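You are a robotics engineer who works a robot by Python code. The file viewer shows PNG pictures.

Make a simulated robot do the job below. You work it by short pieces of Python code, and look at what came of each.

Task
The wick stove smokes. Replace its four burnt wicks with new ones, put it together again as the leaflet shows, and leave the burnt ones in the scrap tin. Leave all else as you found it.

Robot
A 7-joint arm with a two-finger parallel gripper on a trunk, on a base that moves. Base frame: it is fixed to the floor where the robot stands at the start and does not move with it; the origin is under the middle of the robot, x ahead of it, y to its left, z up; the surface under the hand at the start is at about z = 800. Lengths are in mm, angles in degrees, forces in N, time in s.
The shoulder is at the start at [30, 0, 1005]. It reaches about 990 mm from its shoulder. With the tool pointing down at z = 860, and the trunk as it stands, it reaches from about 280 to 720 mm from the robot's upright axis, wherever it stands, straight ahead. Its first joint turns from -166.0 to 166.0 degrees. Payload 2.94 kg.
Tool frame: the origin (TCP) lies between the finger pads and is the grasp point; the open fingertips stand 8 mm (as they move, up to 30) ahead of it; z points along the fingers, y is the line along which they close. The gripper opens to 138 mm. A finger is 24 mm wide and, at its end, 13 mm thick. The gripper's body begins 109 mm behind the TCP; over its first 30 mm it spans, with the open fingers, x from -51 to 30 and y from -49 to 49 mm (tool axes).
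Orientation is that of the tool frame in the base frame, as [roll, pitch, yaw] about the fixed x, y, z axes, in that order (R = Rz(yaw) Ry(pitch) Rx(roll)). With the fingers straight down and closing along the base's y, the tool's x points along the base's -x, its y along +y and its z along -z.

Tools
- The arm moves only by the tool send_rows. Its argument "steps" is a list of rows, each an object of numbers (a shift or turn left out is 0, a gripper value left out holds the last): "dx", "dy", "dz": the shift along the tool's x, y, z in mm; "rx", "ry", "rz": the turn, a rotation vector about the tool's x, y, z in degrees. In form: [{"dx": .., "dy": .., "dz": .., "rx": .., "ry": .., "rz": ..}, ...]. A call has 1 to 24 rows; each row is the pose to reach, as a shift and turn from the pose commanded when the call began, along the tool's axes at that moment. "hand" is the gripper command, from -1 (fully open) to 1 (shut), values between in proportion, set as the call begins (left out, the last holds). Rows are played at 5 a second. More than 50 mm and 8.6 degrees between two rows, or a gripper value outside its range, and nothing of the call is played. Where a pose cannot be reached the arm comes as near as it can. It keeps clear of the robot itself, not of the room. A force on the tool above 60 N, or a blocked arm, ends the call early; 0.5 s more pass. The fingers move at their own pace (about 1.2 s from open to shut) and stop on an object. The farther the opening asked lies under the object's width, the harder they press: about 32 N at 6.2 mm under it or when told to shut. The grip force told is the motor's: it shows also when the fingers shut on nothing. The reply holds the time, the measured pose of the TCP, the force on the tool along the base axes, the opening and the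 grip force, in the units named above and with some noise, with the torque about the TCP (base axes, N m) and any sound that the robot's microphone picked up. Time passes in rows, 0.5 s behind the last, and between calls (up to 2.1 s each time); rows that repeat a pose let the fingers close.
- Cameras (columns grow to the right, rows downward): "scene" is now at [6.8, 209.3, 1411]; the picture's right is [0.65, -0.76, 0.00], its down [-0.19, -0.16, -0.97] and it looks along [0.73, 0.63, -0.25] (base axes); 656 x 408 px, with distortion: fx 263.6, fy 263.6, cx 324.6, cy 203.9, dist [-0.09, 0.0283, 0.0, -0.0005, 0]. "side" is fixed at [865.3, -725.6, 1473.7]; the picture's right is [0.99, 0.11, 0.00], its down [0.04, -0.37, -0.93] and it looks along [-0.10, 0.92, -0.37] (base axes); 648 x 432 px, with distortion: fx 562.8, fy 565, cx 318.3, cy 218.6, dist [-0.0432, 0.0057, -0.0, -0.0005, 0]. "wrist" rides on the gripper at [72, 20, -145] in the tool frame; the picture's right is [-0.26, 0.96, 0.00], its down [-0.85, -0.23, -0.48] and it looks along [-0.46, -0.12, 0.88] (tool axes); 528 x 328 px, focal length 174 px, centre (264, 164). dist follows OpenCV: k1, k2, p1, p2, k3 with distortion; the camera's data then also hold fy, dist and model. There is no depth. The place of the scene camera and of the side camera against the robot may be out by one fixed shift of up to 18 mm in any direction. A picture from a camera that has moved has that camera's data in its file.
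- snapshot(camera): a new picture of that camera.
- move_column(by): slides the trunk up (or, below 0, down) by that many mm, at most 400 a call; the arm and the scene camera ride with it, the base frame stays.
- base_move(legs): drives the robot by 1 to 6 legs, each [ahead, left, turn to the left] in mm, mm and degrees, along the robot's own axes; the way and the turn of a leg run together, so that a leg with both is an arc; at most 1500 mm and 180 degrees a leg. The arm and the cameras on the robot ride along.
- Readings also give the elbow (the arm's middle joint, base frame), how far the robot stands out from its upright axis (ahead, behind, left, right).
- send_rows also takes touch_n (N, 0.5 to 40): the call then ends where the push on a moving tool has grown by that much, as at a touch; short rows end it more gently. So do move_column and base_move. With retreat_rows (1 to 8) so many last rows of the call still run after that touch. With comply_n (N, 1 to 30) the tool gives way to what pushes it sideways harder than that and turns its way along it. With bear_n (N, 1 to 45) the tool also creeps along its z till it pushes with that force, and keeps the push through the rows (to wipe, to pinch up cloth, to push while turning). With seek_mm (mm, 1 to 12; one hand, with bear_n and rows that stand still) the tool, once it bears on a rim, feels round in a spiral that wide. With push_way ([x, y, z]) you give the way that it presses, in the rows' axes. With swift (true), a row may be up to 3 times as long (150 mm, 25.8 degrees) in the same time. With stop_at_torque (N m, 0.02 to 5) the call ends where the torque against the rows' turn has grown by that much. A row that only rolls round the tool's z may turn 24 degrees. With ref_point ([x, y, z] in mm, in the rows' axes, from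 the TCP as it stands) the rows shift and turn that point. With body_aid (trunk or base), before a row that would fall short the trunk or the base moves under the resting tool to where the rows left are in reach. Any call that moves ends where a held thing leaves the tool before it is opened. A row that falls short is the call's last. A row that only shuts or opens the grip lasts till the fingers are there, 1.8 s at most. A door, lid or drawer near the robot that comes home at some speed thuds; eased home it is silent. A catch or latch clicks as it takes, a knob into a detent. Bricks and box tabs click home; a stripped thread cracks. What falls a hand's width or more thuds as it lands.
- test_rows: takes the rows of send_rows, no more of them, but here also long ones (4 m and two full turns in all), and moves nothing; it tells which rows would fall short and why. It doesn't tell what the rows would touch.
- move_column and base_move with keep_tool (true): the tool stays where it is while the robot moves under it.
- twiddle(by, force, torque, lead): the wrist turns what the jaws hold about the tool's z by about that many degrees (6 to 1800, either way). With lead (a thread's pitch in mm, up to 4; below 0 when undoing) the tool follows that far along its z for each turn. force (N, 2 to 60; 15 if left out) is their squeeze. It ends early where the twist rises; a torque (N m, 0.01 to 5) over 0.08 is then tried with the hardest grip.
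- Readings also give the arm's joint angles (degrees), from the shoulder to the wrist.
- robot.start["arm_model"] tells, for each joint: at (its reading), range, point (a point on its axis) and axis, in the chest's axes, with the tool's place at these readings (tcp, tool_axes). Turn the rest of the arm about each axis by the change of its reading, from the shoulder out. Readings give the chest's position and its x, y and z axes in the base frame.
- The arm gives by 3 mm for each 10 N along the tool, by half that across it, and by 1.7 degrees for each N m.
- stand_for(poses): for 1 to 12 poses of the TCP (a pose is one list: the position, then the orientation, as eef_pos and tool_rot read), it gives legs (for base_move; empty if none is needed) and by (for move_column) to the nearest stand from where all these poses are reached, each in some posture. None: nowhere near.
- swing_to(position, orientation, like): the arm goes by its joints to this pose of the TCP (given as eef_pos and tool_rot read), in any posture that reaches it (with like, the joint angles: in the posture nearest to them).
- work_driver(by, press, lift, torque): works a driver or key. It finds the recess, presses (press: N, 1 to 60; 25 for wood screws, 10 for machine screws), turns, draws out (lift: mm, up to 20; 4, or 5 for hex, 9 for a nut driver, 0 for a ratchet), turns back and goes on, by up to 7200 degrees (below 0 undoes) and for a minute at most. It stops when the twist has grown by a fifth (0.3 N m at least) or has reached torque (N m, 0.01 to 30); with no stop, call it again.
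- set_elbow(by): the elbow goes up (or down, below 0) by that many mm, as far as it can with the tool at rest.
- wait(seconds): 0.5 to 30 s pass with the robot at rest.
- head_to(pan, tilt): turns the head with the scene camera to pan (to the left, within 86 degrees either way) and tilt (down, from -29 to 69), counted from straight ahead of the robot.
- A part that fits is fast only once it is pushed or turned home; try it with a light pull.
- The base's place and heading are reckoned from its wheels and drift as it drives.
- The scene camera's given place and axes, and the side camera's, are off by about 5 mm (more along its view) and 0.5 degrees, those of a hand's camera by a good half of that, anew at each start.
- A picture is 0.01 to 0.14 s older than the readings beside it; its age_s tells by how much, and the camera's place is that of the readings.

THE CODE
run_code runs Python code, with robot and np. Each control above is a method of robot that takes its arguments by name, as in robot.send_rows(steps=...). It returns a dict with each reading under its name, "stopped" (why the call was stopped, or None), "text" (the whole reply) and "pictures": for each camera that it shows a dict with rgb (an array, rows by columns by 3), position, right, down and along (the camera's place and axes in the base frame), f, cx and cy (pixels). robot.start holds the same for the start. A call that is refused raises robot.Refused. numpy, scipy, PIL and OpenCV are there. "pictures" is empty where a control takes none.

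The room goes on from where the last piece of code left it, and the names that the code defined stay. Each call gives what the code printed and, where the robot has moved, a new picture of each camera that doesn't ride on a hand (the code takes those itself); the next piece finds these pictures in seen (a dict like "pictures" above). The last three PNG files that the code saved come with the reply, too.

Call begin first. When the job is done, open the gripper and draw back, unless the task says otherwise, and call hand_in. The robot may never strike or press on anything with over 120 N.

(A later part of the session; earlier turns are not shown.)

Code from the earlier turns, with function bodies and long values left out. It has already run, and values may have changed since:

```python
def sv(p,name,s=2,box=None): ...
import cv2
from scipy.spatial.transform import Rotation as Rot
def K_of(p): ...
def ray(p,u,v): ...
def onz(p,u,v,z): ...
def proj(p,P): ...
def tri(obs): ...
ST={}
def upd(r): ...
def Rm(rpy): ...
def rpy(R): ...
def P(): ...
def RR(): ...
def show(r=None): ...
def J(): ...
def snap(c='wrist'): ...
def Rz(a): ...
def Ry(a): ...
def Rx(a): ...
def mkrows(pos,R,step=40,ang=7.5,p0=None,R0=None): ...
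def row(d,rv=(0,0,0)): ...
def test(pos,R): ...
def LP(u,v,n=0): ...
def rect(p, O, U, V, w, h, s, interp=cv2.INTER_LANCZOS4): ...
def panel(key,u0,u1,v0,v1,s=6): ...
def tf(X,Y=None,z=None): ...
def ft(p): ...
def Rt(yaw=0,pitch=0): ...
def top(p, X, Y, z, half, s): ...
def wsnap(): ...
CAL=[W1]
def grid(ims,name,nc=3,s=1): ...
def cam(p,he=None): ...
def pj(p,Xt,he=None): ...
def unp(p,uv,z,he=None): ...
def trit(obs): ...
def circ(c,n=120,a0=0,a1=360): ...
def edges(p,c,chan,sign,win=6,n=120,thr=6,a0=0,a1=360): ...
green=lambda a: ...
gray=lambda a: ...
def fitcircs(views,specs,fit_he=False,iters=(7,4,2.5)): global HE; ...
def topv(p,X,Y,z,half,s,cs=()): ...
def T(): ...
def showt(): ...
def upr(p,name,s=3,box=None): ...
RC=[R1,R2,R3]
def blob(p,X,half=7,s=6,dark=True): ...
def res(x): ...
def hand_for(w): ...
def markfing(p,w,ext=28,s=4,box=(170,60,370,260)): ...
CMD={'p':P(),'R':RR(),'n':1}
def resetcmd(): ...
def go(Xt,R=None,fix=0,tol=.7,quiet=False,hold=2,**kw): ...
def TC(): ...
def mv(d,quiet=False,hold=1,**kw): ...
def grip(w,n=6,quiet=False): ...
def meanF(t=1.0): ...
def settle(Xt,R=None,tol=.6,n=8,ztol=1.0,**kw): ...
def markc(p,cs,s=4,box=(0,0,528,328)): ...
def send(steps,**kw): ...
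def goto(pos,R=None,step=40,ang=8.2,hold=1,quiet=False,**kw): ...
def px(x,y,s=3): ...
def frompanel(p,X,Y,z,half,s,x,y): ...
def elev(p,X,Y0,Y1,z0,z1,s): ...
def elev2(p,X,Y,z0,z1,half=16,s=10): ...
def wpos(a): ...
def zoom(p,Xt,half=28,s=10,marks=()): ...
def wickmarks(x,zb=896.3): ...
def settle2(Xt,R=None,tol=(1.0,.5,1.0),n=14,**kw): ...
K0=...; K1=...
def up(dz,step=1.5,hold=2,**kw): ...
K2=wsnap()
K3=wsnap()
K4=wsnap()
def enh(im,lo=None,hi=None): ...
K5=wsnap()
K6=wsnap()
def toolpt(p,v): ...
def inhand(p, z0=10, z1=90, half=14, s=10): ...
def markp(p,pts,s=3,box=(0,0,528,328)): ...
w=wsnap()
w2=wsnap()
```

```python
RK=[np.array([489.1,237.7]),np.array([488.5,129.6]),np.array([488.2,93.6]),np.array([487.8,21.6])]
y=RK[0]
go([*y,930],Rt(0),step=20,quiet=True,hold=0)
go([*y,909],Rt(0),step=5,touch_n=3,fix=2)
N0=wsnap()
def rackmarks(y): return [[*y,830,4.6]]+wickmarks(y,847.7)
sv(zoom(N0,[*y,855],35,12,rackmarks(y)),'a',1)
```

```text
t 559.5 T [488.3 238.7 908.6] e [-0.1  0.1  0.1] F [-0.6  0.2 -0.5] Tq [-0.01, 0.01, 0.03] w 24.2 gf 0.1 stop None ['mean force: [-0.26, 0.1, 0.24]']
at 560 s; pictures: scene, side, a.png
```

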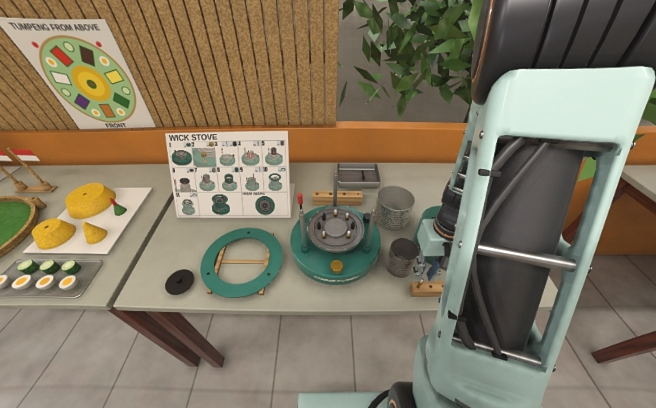

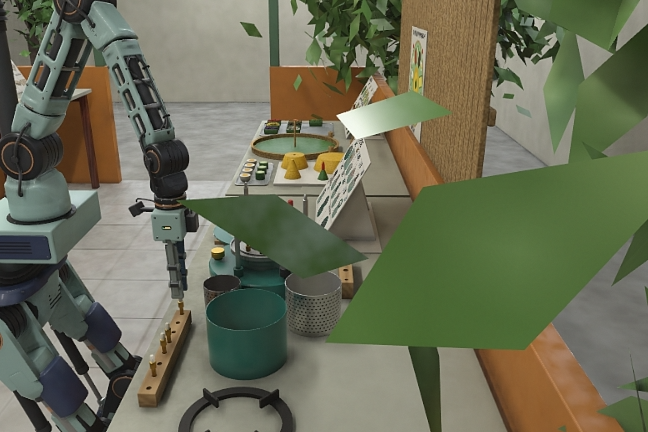

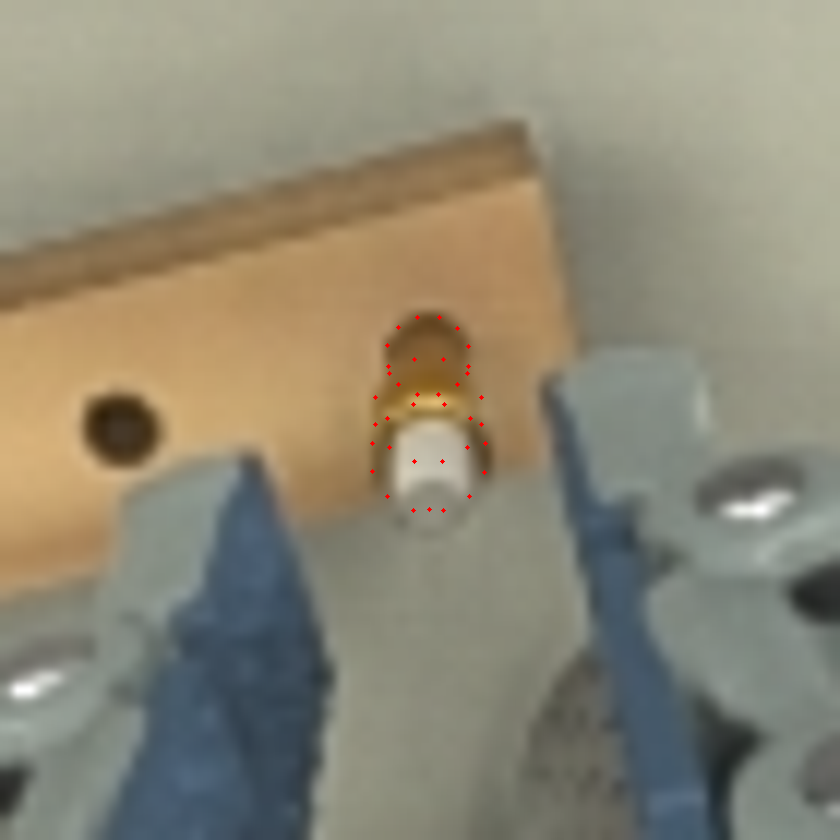

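```python
y=np.array([488.7,237.8])
go([*y,881],Rt(0),step=2.5,touch_n=2.5)
assert not ST['stopped']
settle2([*y,880.3],Rt(0),touch_n=2.5,tol=(.8,.4,.8),n=20)
N1=wsnap()
grip(14,n=3,quiet=True);grip(0); NP=T().copy(); N2=wsnap()
up(32,2.5,hold=1,comply_n=1.5,touch_n=6)
up(40,8,hold=2)
N3=wsnap()
sv(np.hstack([inhand(p,-10,90) for p in (N1,N2,N3,K1,K6)]),'a',1)
sv(snap('side'),'d',10,(150,225,215,300))
```

```text
t 562.5 T [489.2 238.4 881.6] e [-0.1  0.1  0.1] F [-0.   0.6 -0.8] Tq [-0.01, 0.02, 0.01] w 24.2 gf 0.0 stop None ['mean force: [0.23, -0.05, -0.49]']
settled after 4 t 564.6 T [488.6 237.5 880.3] e [-0.1  0.   0.1] F [-0.2 -0.1 -1.1] Tq [0.02, -0.03, -0.01] w 24.2 gf 0.1 stop None []
t 567.6 T [488.5 237.4 880.3] e [-0.1 -0.1 -0.5] F [ 0.2  0.1 -0.5] Tq [-0.03, -0.05, -0.01] w 12.1 gf 32.1 stop None ['mean force: [0.07, 0.12, -0.13]']
t 570.6 T [489.1 238.8 912. ] e [-0.1 -0.1 -0.5] F [-0.3 -0.7 -0.2] Tq [-0.03, -0.03, 0.01] w 12.1 gf 32.4 stop None []
t 572.2 T [487.4 239.3 950.7] e [-0.1 -0.1 -0.5] F [-0.2 -0.4 -0.5] Tq [-0.02, -0.01, 0.04] w 12.1 gf 31.9 stop None ['mean force: [-0.19, -0.11, 0.27]']
at 572 s; pictures: scene, side, a.png, d.png
```

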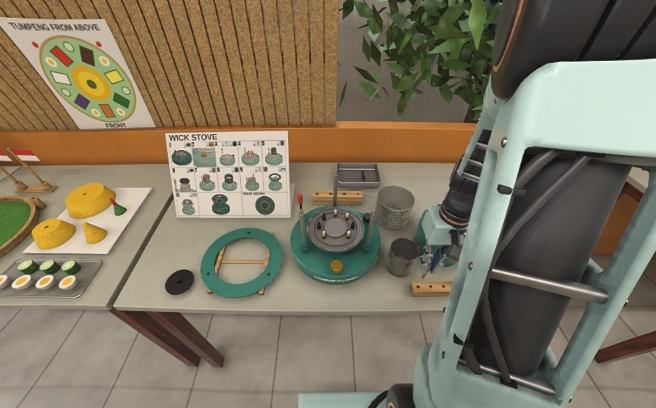

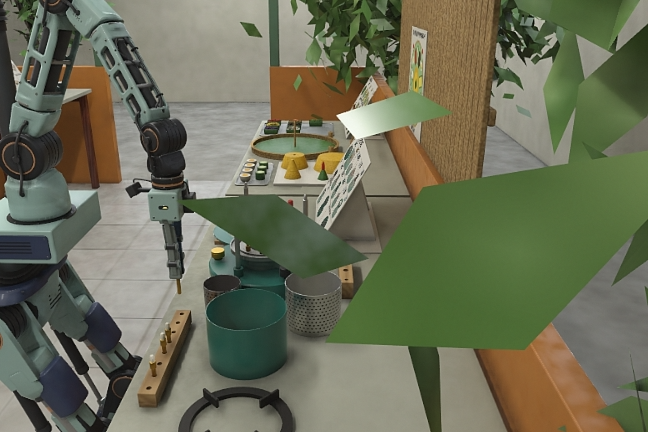

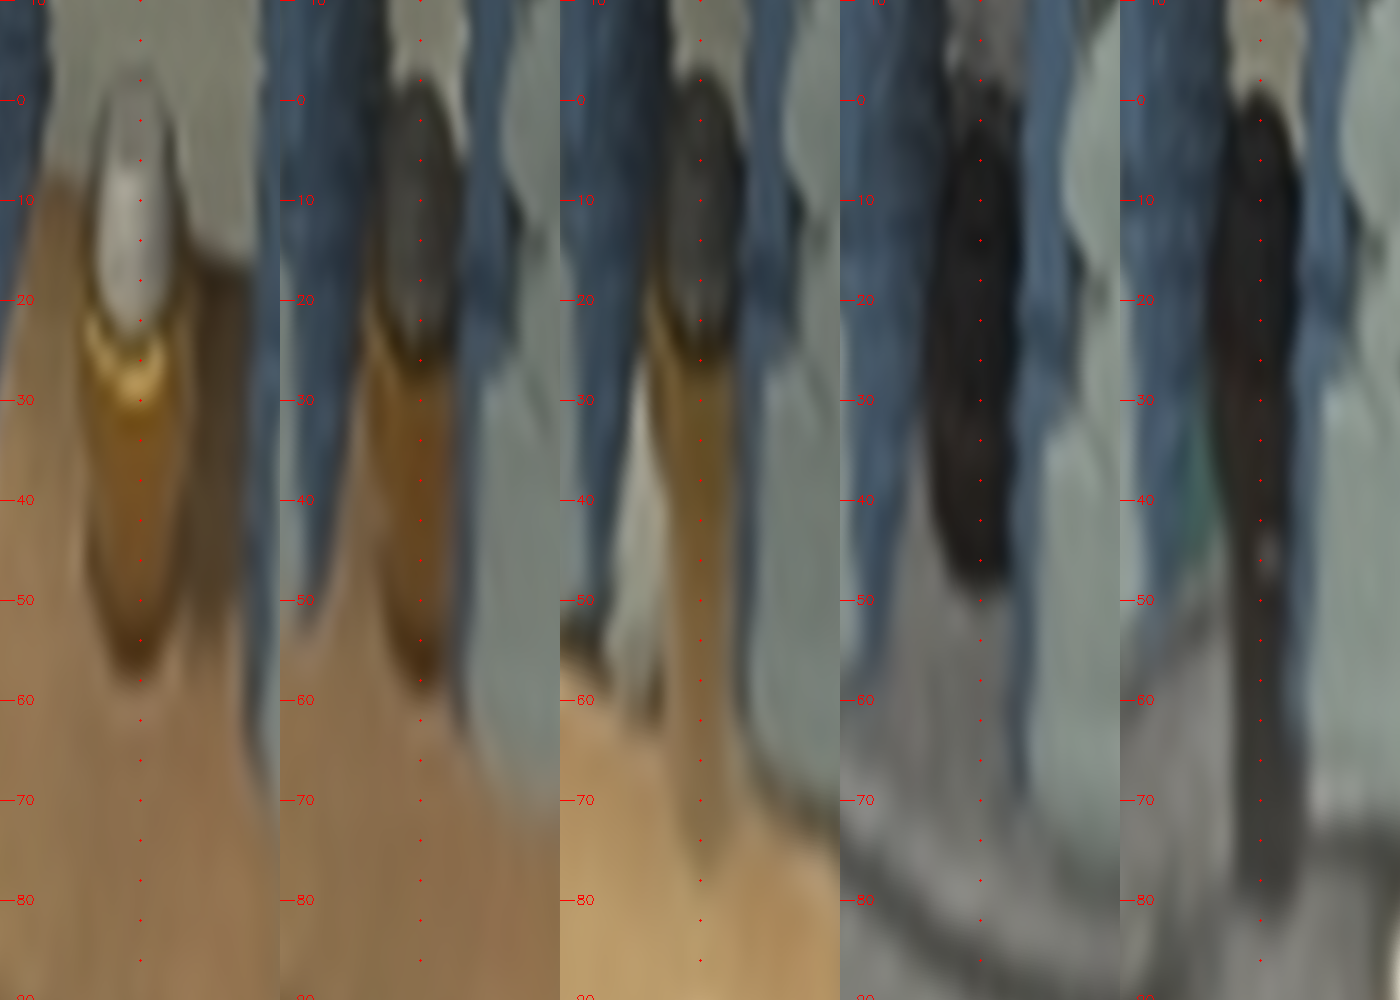

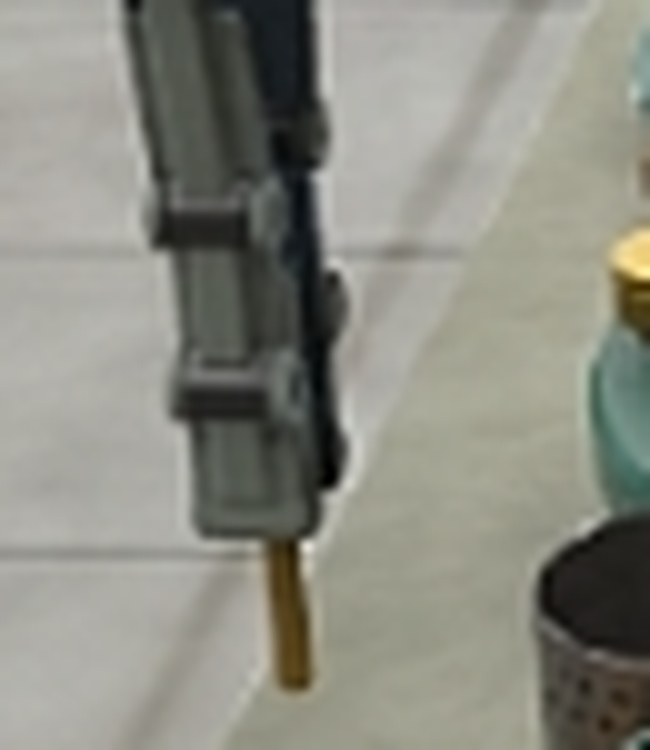

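```python
go([490,238,1120],Rt(0),step=30,quiet=True,hold=0)
x=np.array([599.5,463.4])
go([*x,1120],Rt(0),step=30,quiet=True,hold=0)
go([*x,990],Rt(0),step=15,quiet=True,hold=1)
go([*x,977],Rt(0),step=4,touch_n=2.5,hold=3)
N4=wsnap()
ms=[]
for a in (135,225,90,270): ms+=wickmarks(wpos(a))
grid([zoom(N4,[*x,925],50,8,ms+[[*x,896,4]]),zoom(K3,[*x,925],50,8,ms+[[*x,896,4]])],'a',2)
sv(np.hstack([inhand(p,-10,90) for p in (N4,K3)]),'b',1)
```

```text
t 579.7 T [599.7 462.3 977.4] e [0.2 0.  0.1] F [-1.3 -0.3  0.1] Tq [-0.02, -0.01, 0.01] w 12.1 gf 31.8 stop None ['mean force: [0.0, -0.12, -0.44]']
at 580 s; pictures: scene, side, a.png, b.png
```

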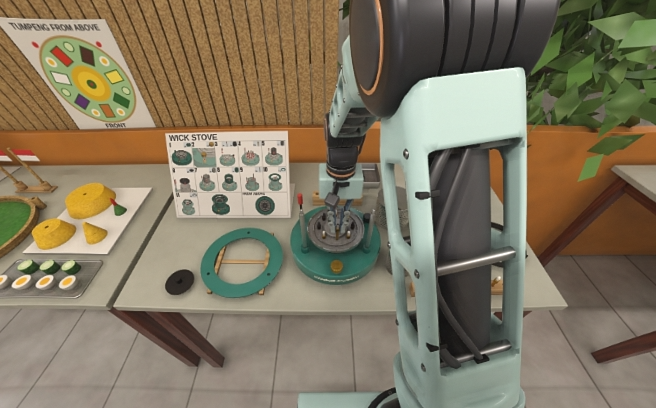

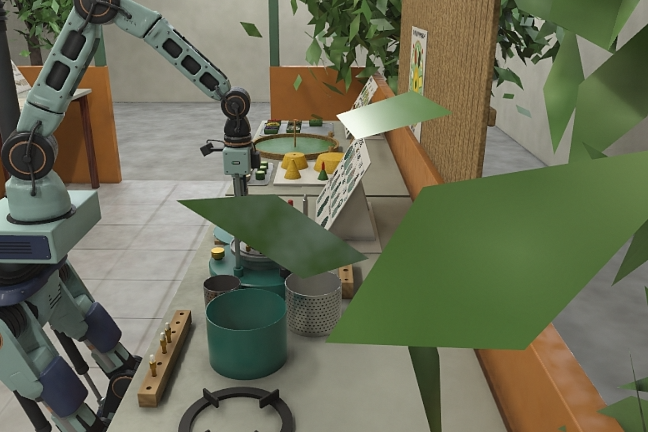

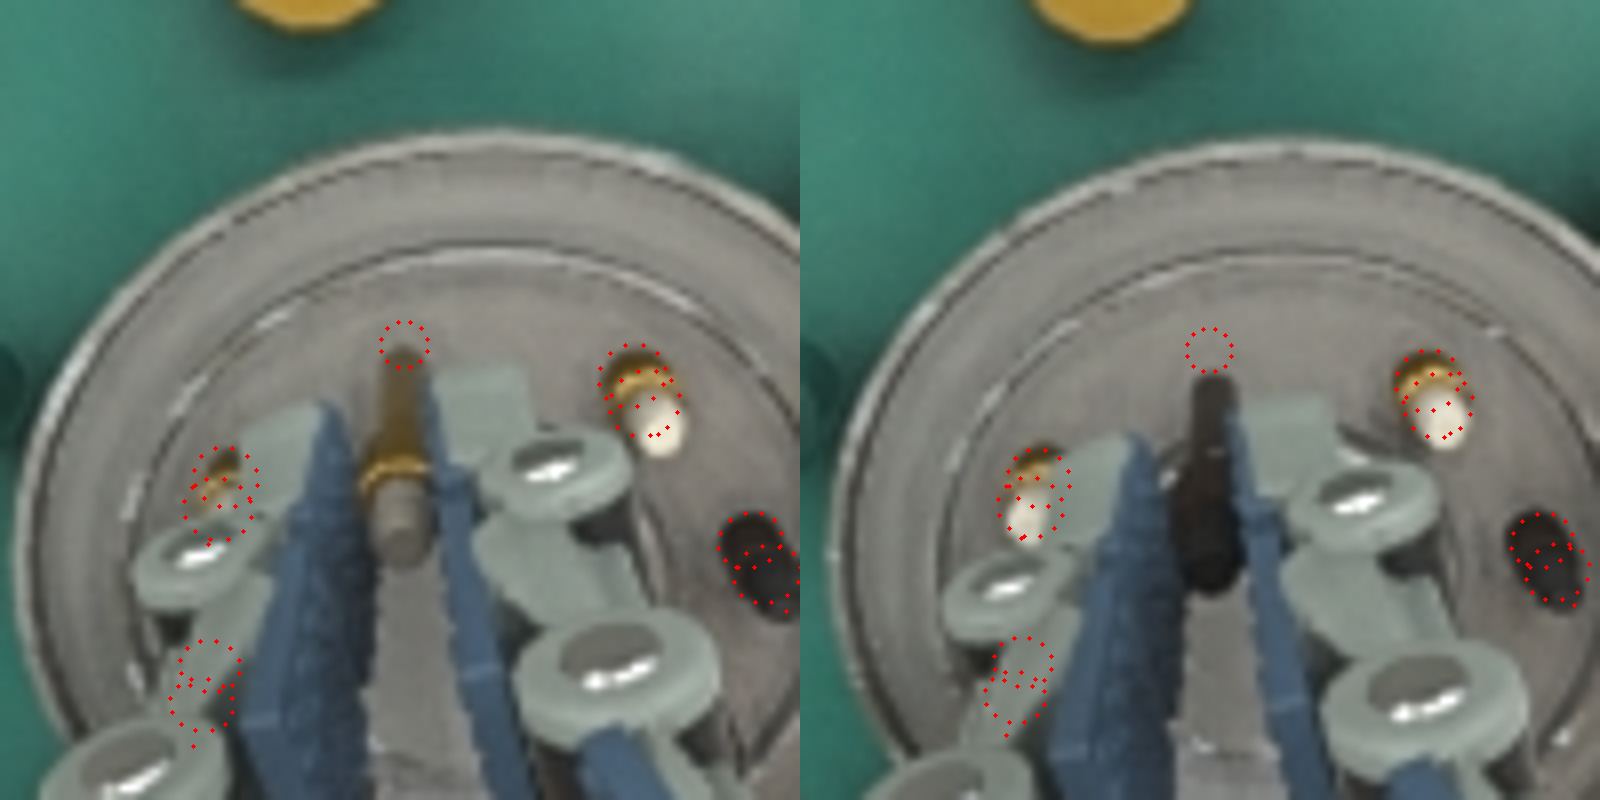

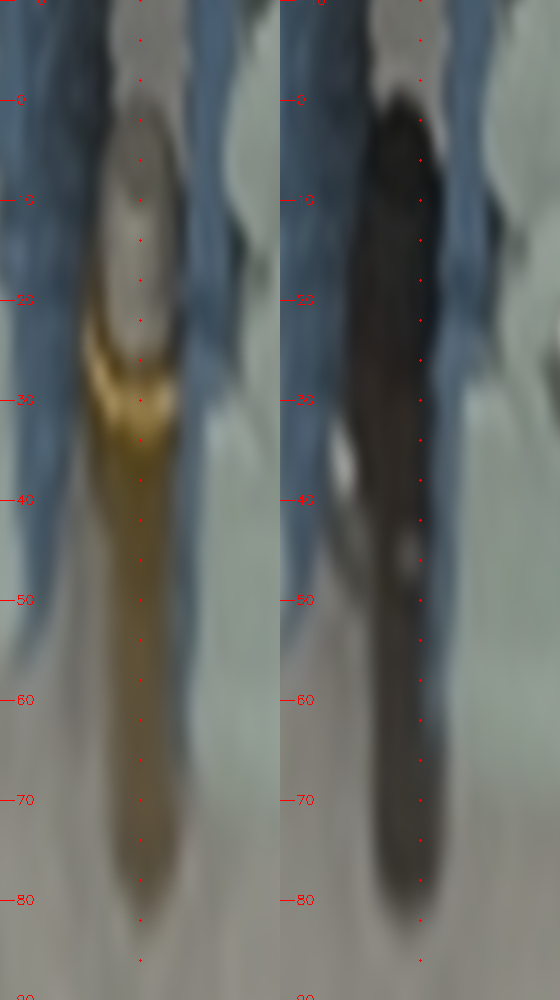

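```python
B0=np.stack([CAL[-1]['right'],CAL[-1]['down'],CAL[-1]['along']],1)
Ms=[p['tR'].T@np.stack([p['right'],p['down'],p['along']],1) for p in CAL+RC]
MB=Rot.from_matrix(np.array(Ms)).mean().as_matrix()
offs=np.array([p['tR'].T@(p['position']-p['tp']) for p in CAL+RC]); MO=np.median(offs,0); print(MO)
def campose(p):
    Rr=Rot.from_matrix(np.stack([p['right'],p['down'],p['along']],1)@MB.T).as_matrix()
    return p['position']-Rr@MO,Rr
for n,p in dict(K0=K0,K1=K1,K2=K2,K3=K3,K4=K4,K5=K5,K6=K6,N0=N0,N1=N1,N2=N2,N3=N3,N4=N4).items():
    print(n,ft(p['tp']),ft(campose(p)[0]),ft(campose(p)[0]-p['tp']),p['age_s'])
for i in range(5):
    upd(robot.wait(seconds=.5)); p=snap(); print(T(),ft(campose(p)[0]))
```

```text
[  72.2   19.5 -144.6]
K0 [599.9 462.9 930.5] [598.  462.9 930.4] [-1.9  0.  -0.1] 0.047
K1 [599.8 463.2 930.4] [598.1 463.2 930.2] [-1.7  0.1 -0.2] 0.04
K2 [598.6 462.1 939. ] [599.5 463.  939.5] [0.9 0.9 0.5] 0.032
K3 [600.4 465.2 989.8] [600.  463.2 989.9] [-0.4 -2.1  0.1] 0.052
K4 [ 601.1  463.2 1012.4] [ 601.   462.3 1011.8] [-0.  -1.  -0.6] 0.049
K5 [ 665.2  473.8 1001.1] [ 664.6  474.5 1002.3] [-0.6  0.7  1.2] 0.041
K6 [ 658.9  449.8 1126.1] [ 659.1  449.4 1126. ] [ 0.2 -0.4 -0.1] 0.054
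N0 [488.3 238.7 908.6] [489.  238.1 908.5] [ 0.6 -0.6 -0.1] 0.034
N1 [488.6 237.5 880.3] [489.3 236.4 880.7] [ 0.7 -1.2  0.4] 0.023
N2 [488.5 237.4 880.3] [488.8 237.1 880.5] [ 0.3 -0.3  0.2] 0.049
N3 [487.4 239.3 950.7] [487.8 239.1 951.6] [ 0.4 -0.1  0.9] 0.038
N4 [599.7 462.3 977.4] [598.8 462.4 977.5] [-0.9  0.2  0.1] 0.021
[599.7 462.3 977.5] [598.8 462.4 977.6]
[599.7 462.3 977.5] [598.8 462.4 977.6]
[599.7 462.3 977.5] [598.8 462.4 977.6]
[599.7 462.3 977.5] [598.8 462.4 977.6]
[599.7 462.3 977.5] [598.8 462.4 977.6]
at 582 s; pictures: scene, side
```

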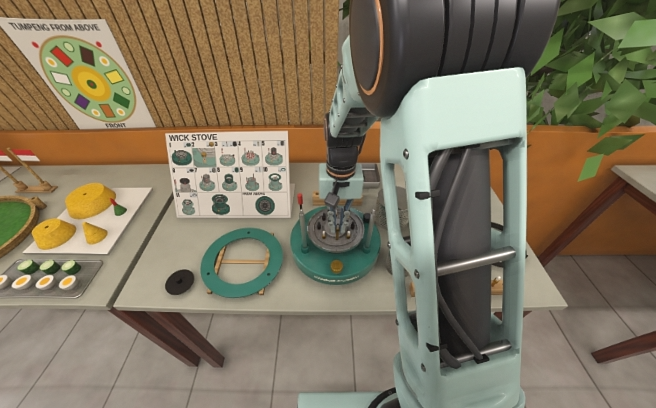

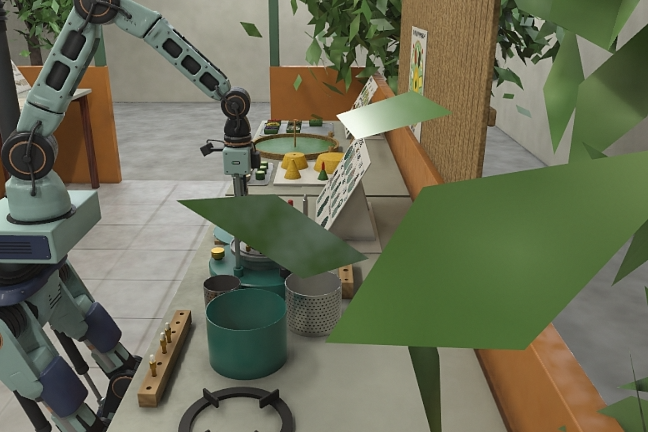

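```python
def shift(p0,p1,box=(205,50,345,118)):
    a=gray(p0['rgb'].astype(np.float32))[box[1]:box[3],box[0]:box[2]].astype(np.float32);b=gray(p1['rgb'].astype(np.float32))[box[1]:box[3],box[0]:box[2]].astype(np.float32)
    M=np.eye(2,3,dtype=np.float32); _,M=cv2.findTransformECC(a,b,M,cv2.MOTION_TRANSLATION,(3,100,1e-6),None,3)
    c=np.array([(box[0]+box[2])/2,(box[1]+box[3])/2]); return (unp(p0,c,896)-unp(p0,c+M[:,2],896))[0][:2]
p0=wsnap(); out=[]
for i in range(8):
    for s_ in (-1,1):
        r=upd(robot.send_rows(steps=[row((0,0,2*s_))]+[row((0,0,2*s_))]*(2 if s_>0 else 0)))
    p=wsnap(); out.append(np.r_[(T()-ft(p0['tp']))[:2],ft(campose(p)[0]-campose(p0)[0])[:2],shift(p0,p)])
    print(np.round(out[-1],2).tolist())
print(np.round(np.std(out,0),2).tolist())
```

```text
[-1.92, -1.0, -0.91, -2.31, -0.12, -0.93]
[-0.95, -0.4, -0.47, -1.7, 0.04, -0.04]
[-1.18, -0.67, -1.67, -0.04, -0.98, -0.09]
[-0.66, -0.53, 0.16, -1.13, 0.03, -0.04]
[-1.07, 0.32, -0.4, -0.07, -0.5, -0.09]
[-0.95, 0.51, -0.47, -0.07, -0.5, -0.1]
[-0.7, 0.08, -0.46, 0.23, -0.5, 0.27]
[-2.25, -2.17, -1.9, -1.26, -0.64, -0.7]
[0.54, 0.8, 0.65, 0.88, 0.33, 0.37]
at 592 s; pictures: scene, side
```

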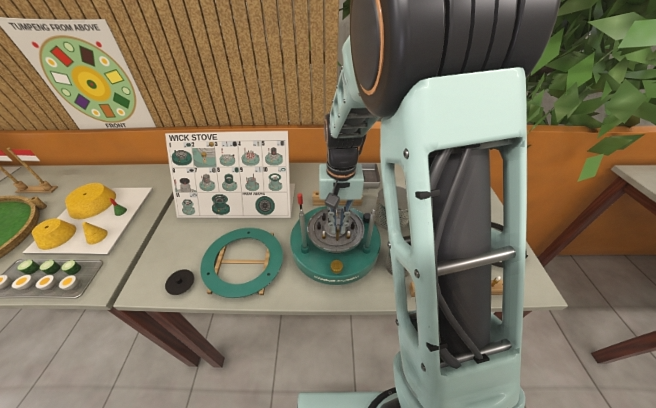

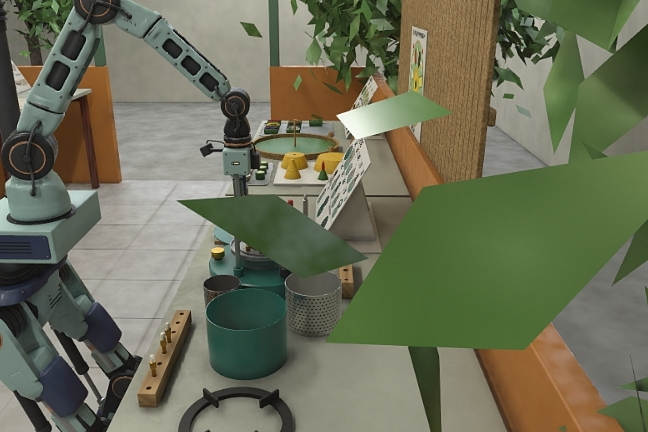

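```python
def avgpos(n=4,amp=1.5):
    # dither up and back along the tool axis, average both pose sources; returns the table-frame estimate
    ps=[];Rs=[];pics=[]
    for i in range(n):
        upd(robot.send_rows(steps=[row((0,0,-amp))]))
        p=wsnap(); back=p['tR'][:,2]*amp; ps+=[P()+back,campose(p)[0]+back]; Rs+=[RR()]
        upd(robot.send_rows(steps=[row((0,0,amp))]*2))
        p=wsnap(); ps+=[P(),campose(p)[0]]; Rs+=[RR()]; pics.append(p)
    CMD['p']=np.mean(ps,0); CMD['R']=Rot.from_matrix(np.array(Rs)).mean().as_matrix(); CMD['n']=12
    return TC(),pics
def send(steps,**kw):
    r=upd(robot.send_rows(steps=steps,**kw))
    if r['stopped'] or any(k in kw for k in('comply_n','bear_n','seek_mm','body_aid')): resetcmd(); return r
    l=steps[-1]; d=np.array([l['dx'],l['dy'],l['dz']]); rv=np.array([l['rx'],l['ry'],l['rz']])
    pp=CMD['p']+CMD['R']@d; Rp=CMD['R']@Rot.from_rotvec(rv,degrees=True).as_matrix()
    L=np.linalg.norm(d)
    if np.linalg.norm(P()-pp)>9 or Rot.from_matrix(RR()@Rp.T).magnitude()>np.radians(3):
        resetcmd(); showt(); raise RuntimeError('off command %s'%ft(P()-pp))
    if L<.05 and np.linalg.norm(rv)<.05: return r
    CMD['n']=min(CMD['n']+1,12 if L<25 else 4) if L<120 else 2
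    g=1/CMD['n']
    CMD['p']=pp+g*(P()-pp); CMD['R']=Rot.from_rotvec(min(g,.35)*Rot.from_matrix(RR()@Rp.T).as_rotvec()).as_matrix()@Rp
    return r
print(avgpos(3)[0])
go([*x,972],Rt(0),step=2,touch_n=2)
e,pics=avgpos(2);print(e)
sv(zoom(pics[-1],[*x,915],40,10,ms+[[*x,896,4]]),'a',1)
go([*x,958],Rt(0),step=.8,touch_n=2,hold=1)
```

```text
[598.9 461.1 976.4]
t 596.2 T [600.4 464.3 973.4] e [-0.3 -0.1  0.2] F [ 0.8 -0.4  0. ] Tq [0.04, 0.01, -0.01] w 12.1 gf 31.7 stop None ['mean force: [0.1, -0.08, -0.48]']
[599.2 463.9 972.7]
t 601.8 T [598.6 462.8 963.4] e [-0.4  0.   0.1] F [1.5 0.2 0.1] Tq [-0.03, 0.02, 0.01] w 12.1 gf 31.9 stop stopped in row 16: the force on the tool changed by as much as was asked; the commanded pose now lies on the row's line, as far along as the tool got ["stopped in row 16: the force on the tool changed by as much as was asked; the commanded pose now lies on the row's line, as far along as the tool got"]
at 602 s; pictures: scene, side, a.png
```

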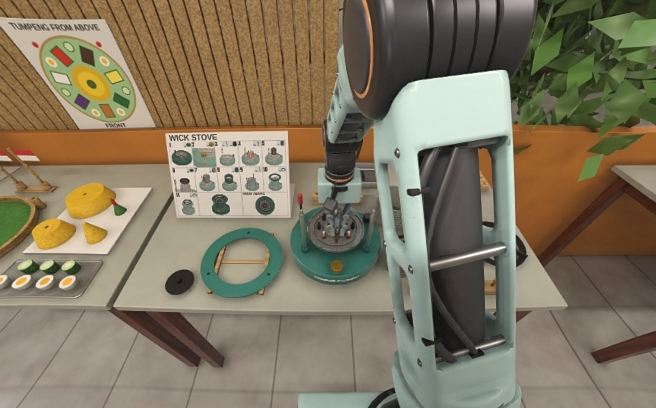

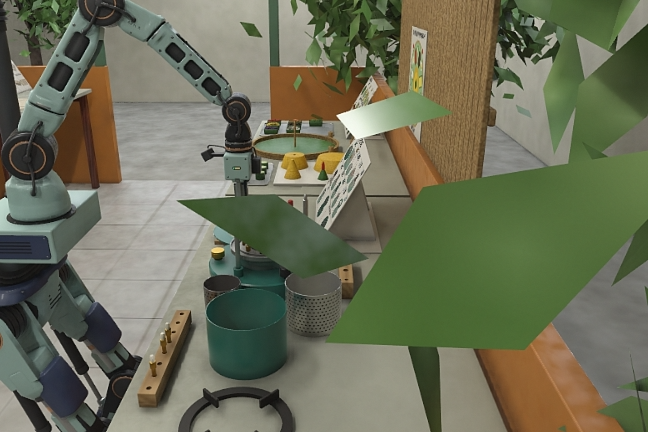

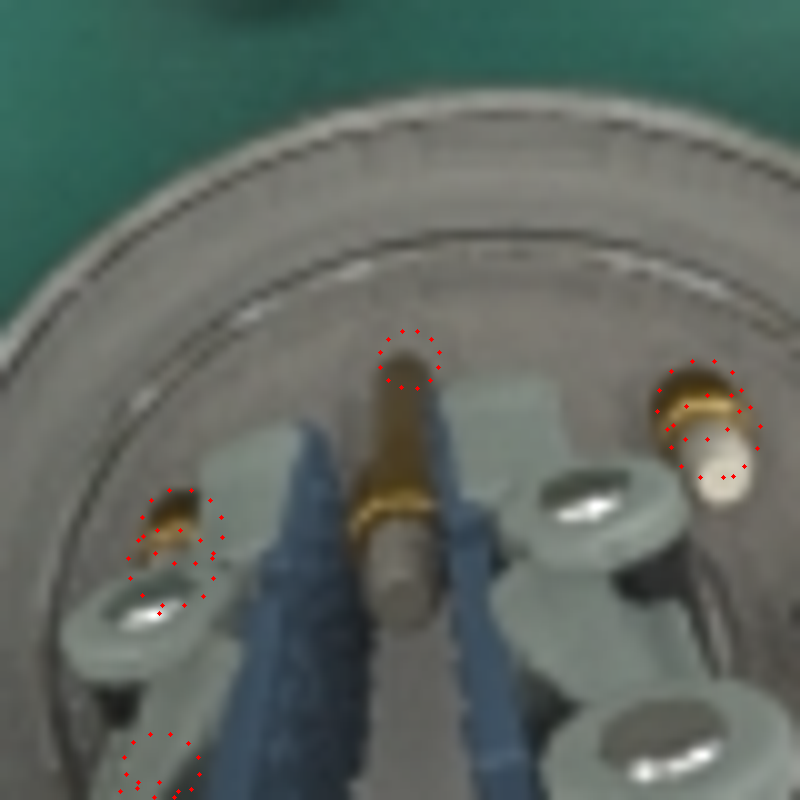

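```python
print(meanF(1.5)); a=wsnap()
up(-6,1,hold=2,comply_n=1,touch_n=3)
b=wsnap()
def inhand(p,z0=10,z1=90,half=14,s=10):
    q=cam(p); tp,tR=campose(p); c=tR.T@(q['position']-tp); u=np.array([-c[1],c[0],0]); u/=np.linalg.norm(u)
    im=rect(q,tp+tR@(np.array([0,0,z0])-u*half),tR@u,tR[:,2],2*half,z1-z0,s).copy()
    for z in range(z0,z1+1,10): cv2.line(im,(0,(z-z0)*s),(14,(z-z0)*s),(255,0,0),1); cv2.putText(im,str(z),(16,(z-z0)*s+4),0,.45,(255,0,0),1)
    for z in range(z0,z1,4): cv2.circle(im,(half*s,(z-z0)*s),1,(255,0,0),-1)
    return im
sv(np.hstack([inhand(p,-10,90) for p in (K3,N4,a,b)]),'b',1)
```

```text
[0.1 0.  0. ]
t 605.1 T [599.3 463.7 957.8] e [-0.4 -0.1  0.1] F [ 0.4 -0.7 -0.4] Tq [-0.01, -0.01, 0.01] w 12.1 gf 32.0 stop None ['mean force: [-0.33, -0.32, 0.23]']
at 605 s; pictures: scene, side, b.png
```

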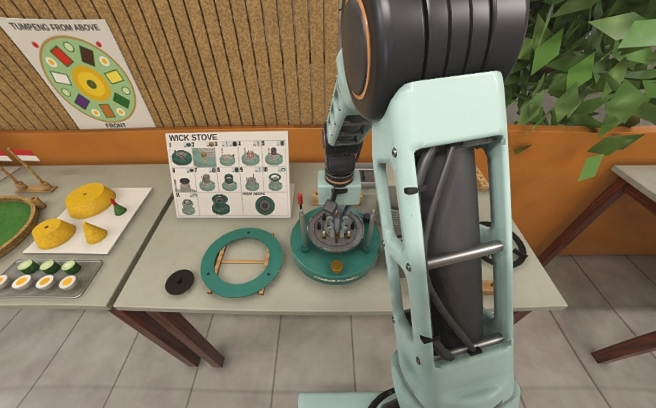

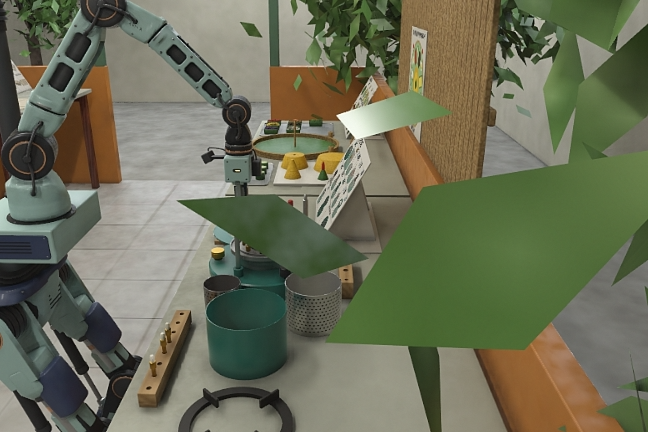

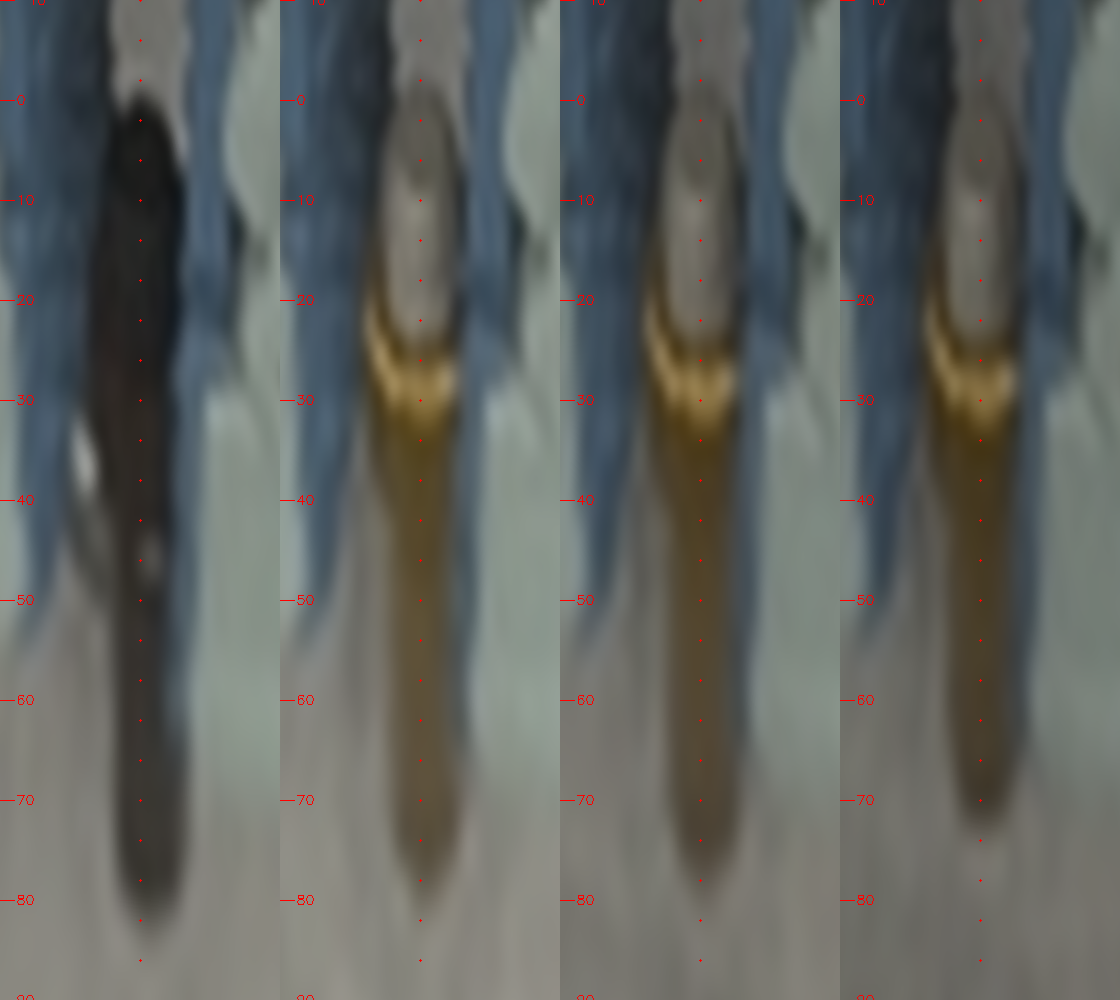

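```python
up(-22,1.5,hold=1,comply_n=1,touch_n=4)
if not ST['stopped']: up(-10,.8,hold=1,comply_n=1,touch_n=4)
print(meanF(1)); a=wsnap()
sv(zoom(a,[*x,910],45,10,ms),'a',1)
```

```text
t 608.5 T [599.6 464.8 936.1] e [-0.4 -0.1  0.1] F [ 0.3 -0.7 -0.2] Tq [0.03, -0.03, 0.01] w 12.1 gf 31.9 stop None []
t 611.5 T [599.7 464.5 927. ] e [-0.4 -0.1  0.1] F [-0.4 -0.5  2.2] Tq [-0.03, 0.04, 0.01] w 12.1 gf 31.7 stop None []
[-0.  -0.2  2.6]
at 613 s; pictures: scene, side, a.png
```

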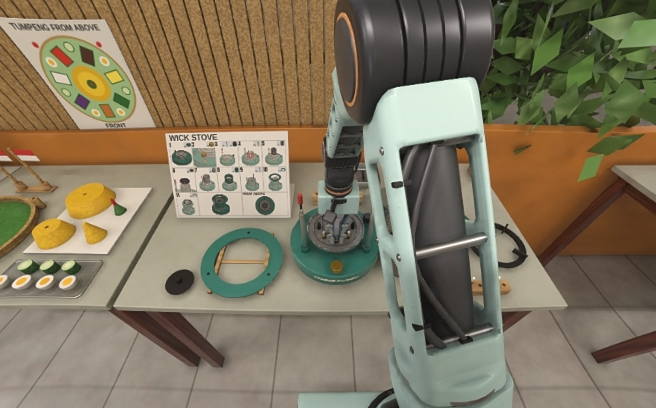

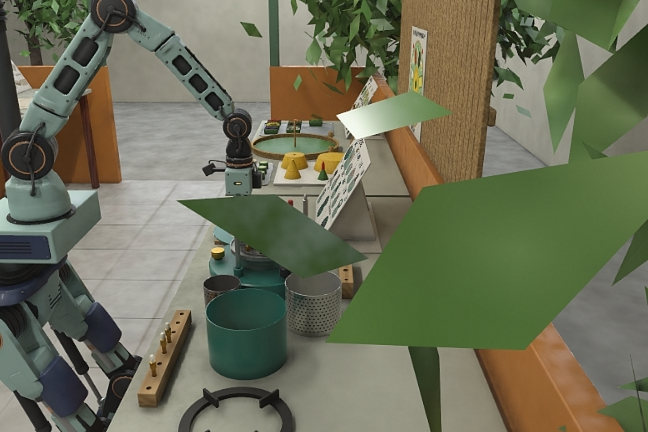

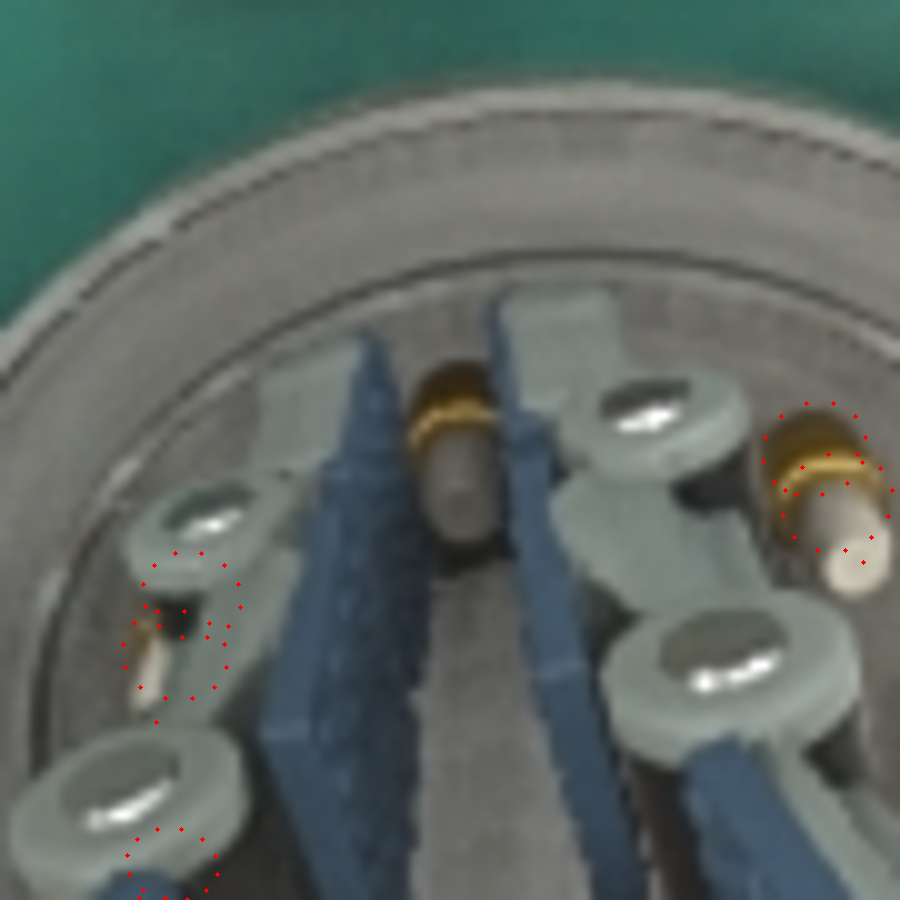

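```python
up(.7,1,hold=1)
grip(22,n=4)
up(36,4,hold=2,touch_n=3)
a=wsnap()
WC=np.array([651.0,463.5])
x=wpos(270)
go([640,450,968],Rt(0),step=12,quiet=True,hold=0)
go([*x,968],Rt(0),step=12,quiet=True,hold=0)
go([*x,958],Rt(0),step=4,touch_n=3,quiet=True)
e,pics=avgpos(2);print(e)
def wm(x): return wickmarks(x,895.5)
ms=sum([wm(wpos(k)) for k in range(0,360,45)],[])
grid([zoom(a,[*wpos(180),910],45,8,ms)]+[zoom(p,[*x,910],45,8,ms) for p in pics[-1:]],'a',2)
```

```text
t 613.0 T [599.6 464.5 927. ] e [-0.4 -0.1  0.1] F [ 0.3 -0.3  0.8] Tq [0.03, -0.01, -0.01] w 12.1 gf 31.6 stop None []
t 614.2 T [601.6 464.  928.1] e [0.2 0.  0. ] F [-0.5  0.5  2.4] Tq [-0.02, 0.02, 0.02] w 21.1 gf 0.0 stop None ['mean force: [0.33, 0.1, 2.15]']
t 616.7 T [601.5 463.1 961.7] e [0.2 0.  0.1] F [ 0.1 -0.4 -0.4] Tq [0.0, 0.04, -0.02] w 21.5 gf 0.1 stop None ['mean force: [-0.19, -0.16, 0.11]']
[650.1 411.7 958.5]
at 622 s; pictures: scene, side, a.png
```

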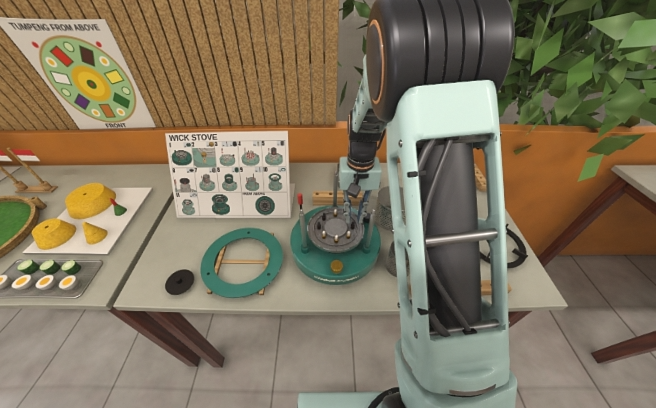

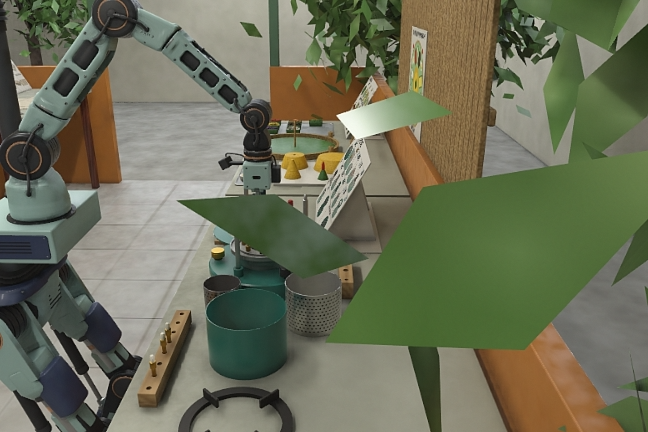

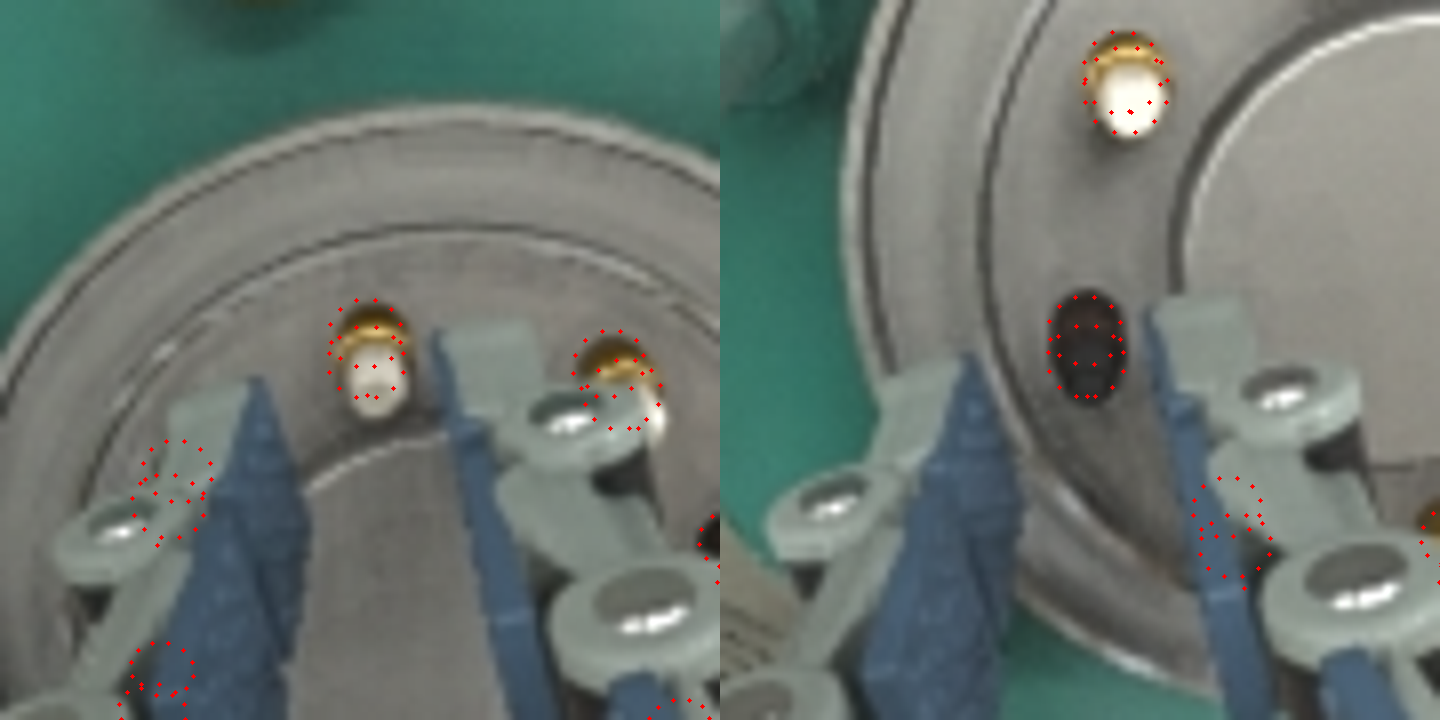

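```python
from scipy.ndimage import label
def darkwick(p,x,zb=894.8,half=13,s=8):
    zc=zb+12; im=gray(top(cam(p),x[0],x[1],zc,half,s).astype(float))
    rgb=top(cam(p),x[0],x[1],zc,half,s).astype(float)
    c=im[half*s-8:half*s+8,half*s-8:half*s+8].mean(); yy,xx=np.indices(im.shape)
    def tomap(P3):
        U=unp(p,pj(p,P3),zc); return np.stack([(x[1]+half-U[:,1])*s-.5,(x[0]+half-U[:,0])*s-.5],1)
    M=np.zeros(im.shape,np.uint8)
    for cc in ([[*x,zb,6],[*x,zb+13.5,6]],[[*x,zb+13,4],[*x,zb+20,4.2],[*x,zb+25,3]]):
        cv2.fillConvexPoly(M,(cv2.convexHull(np.vstack([tomap(circ(k,24)) for k in cc]).astype(np.float32))*16).astype(np.int32),1,shift=4)
    ring=(cv2.dilate(M,np.ones((41,41)))>0)&~(cv2.dilate(M,np.ones((21,21)))>0)
    bg=np.median(im[ring]); m=(im<(c+bg)/2)&(rgb[...,2]-rgb[...,0]<14)&(cv2.dilate(M,np.ones((41,41)))>0)
    L,n=label(m); m=L==L[half*s,half*s]
    d=np.array([yy[m].mean()-yy[M>0].mean(),xx[m].mean()-xx[M>0].mean()])/s
    return np.array(x)-d, m.sum()/M.sum()
def locate(x,n=4):
    e,pics=avgpos(n); r=[darkwick(p,x) for p in pics]
    # remove each picture's own pose noise: position relative to the tool, plus the averaged tool position
    rel=np.array([a[0]-ft(campose(p)[0])[:2] for a,p in zip(r,pics)])
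    print('abs',np.mean([a[0] for a in r],0),'rel',rel.mean(0)+e[:2],'sd',rel.std(0),'area',np.round([a[1] for a in r],2).tolist())
    return rel.mean(0)+e[:2],pics
HP={180:np.array([599.5,463.7])}
def pull(a,x):
    go([*x,931],Rt(0),step=2.5,touch_n=2.5,quiet=True); assert not ST['stopped']
    grip(14,n=3,quiet=True);grip(0,n=5); k=wsnap(); assert 11<ST['grip_width']<13
    up(44,2.2,hold=1,comply_n=1.5,touch_n=8); assert not ST['stopped']
    up(30,6,hold=2,touch_n=4); return k,wsnap()
HP[270],pics270=locate(wpos(270))
k1,k2=pull(270,HP[270])
grid([zoom(k1,[*x,910],45,8,ms),zoom(k2,[*x,940],45,8,ms)],'a',2)
```

```text
abs [651.9 413.8] rel [651.6 413.5] sd [0.2 0.6] area [0.98, 0.94, 1.06, 1.0]
t 631.8 T [650.4 413.2 930.2] e [-0.3  0.  -0.4] F [ 0.1  0.2 -0.4] Tq [0.01, 0.02, -0.02] w 12.2 gf 32.4 stop None ['mean force: [-0.03, 0.05, 0.07]']
t 636.2 T [650.5 413.5 975.1] e [-0.3  0.  -0.4] F [0.2 0.1 1. ] Tq [-0.02, -0.02, 0.0] w 12.2 gf 32.4 stop None []
t 638.0 T [ 650.9  413.9 1006.6] e [-0.3  0.  -0.4] F [-0.7 -0.  -0.4] Tq [-0.03, -0.01, 0.01] w 12.2 gf 31.6 stop None ['mean force: [0.13, 0.35, -0.06]']
at 638 s; pictures: scene, side, a.png
```

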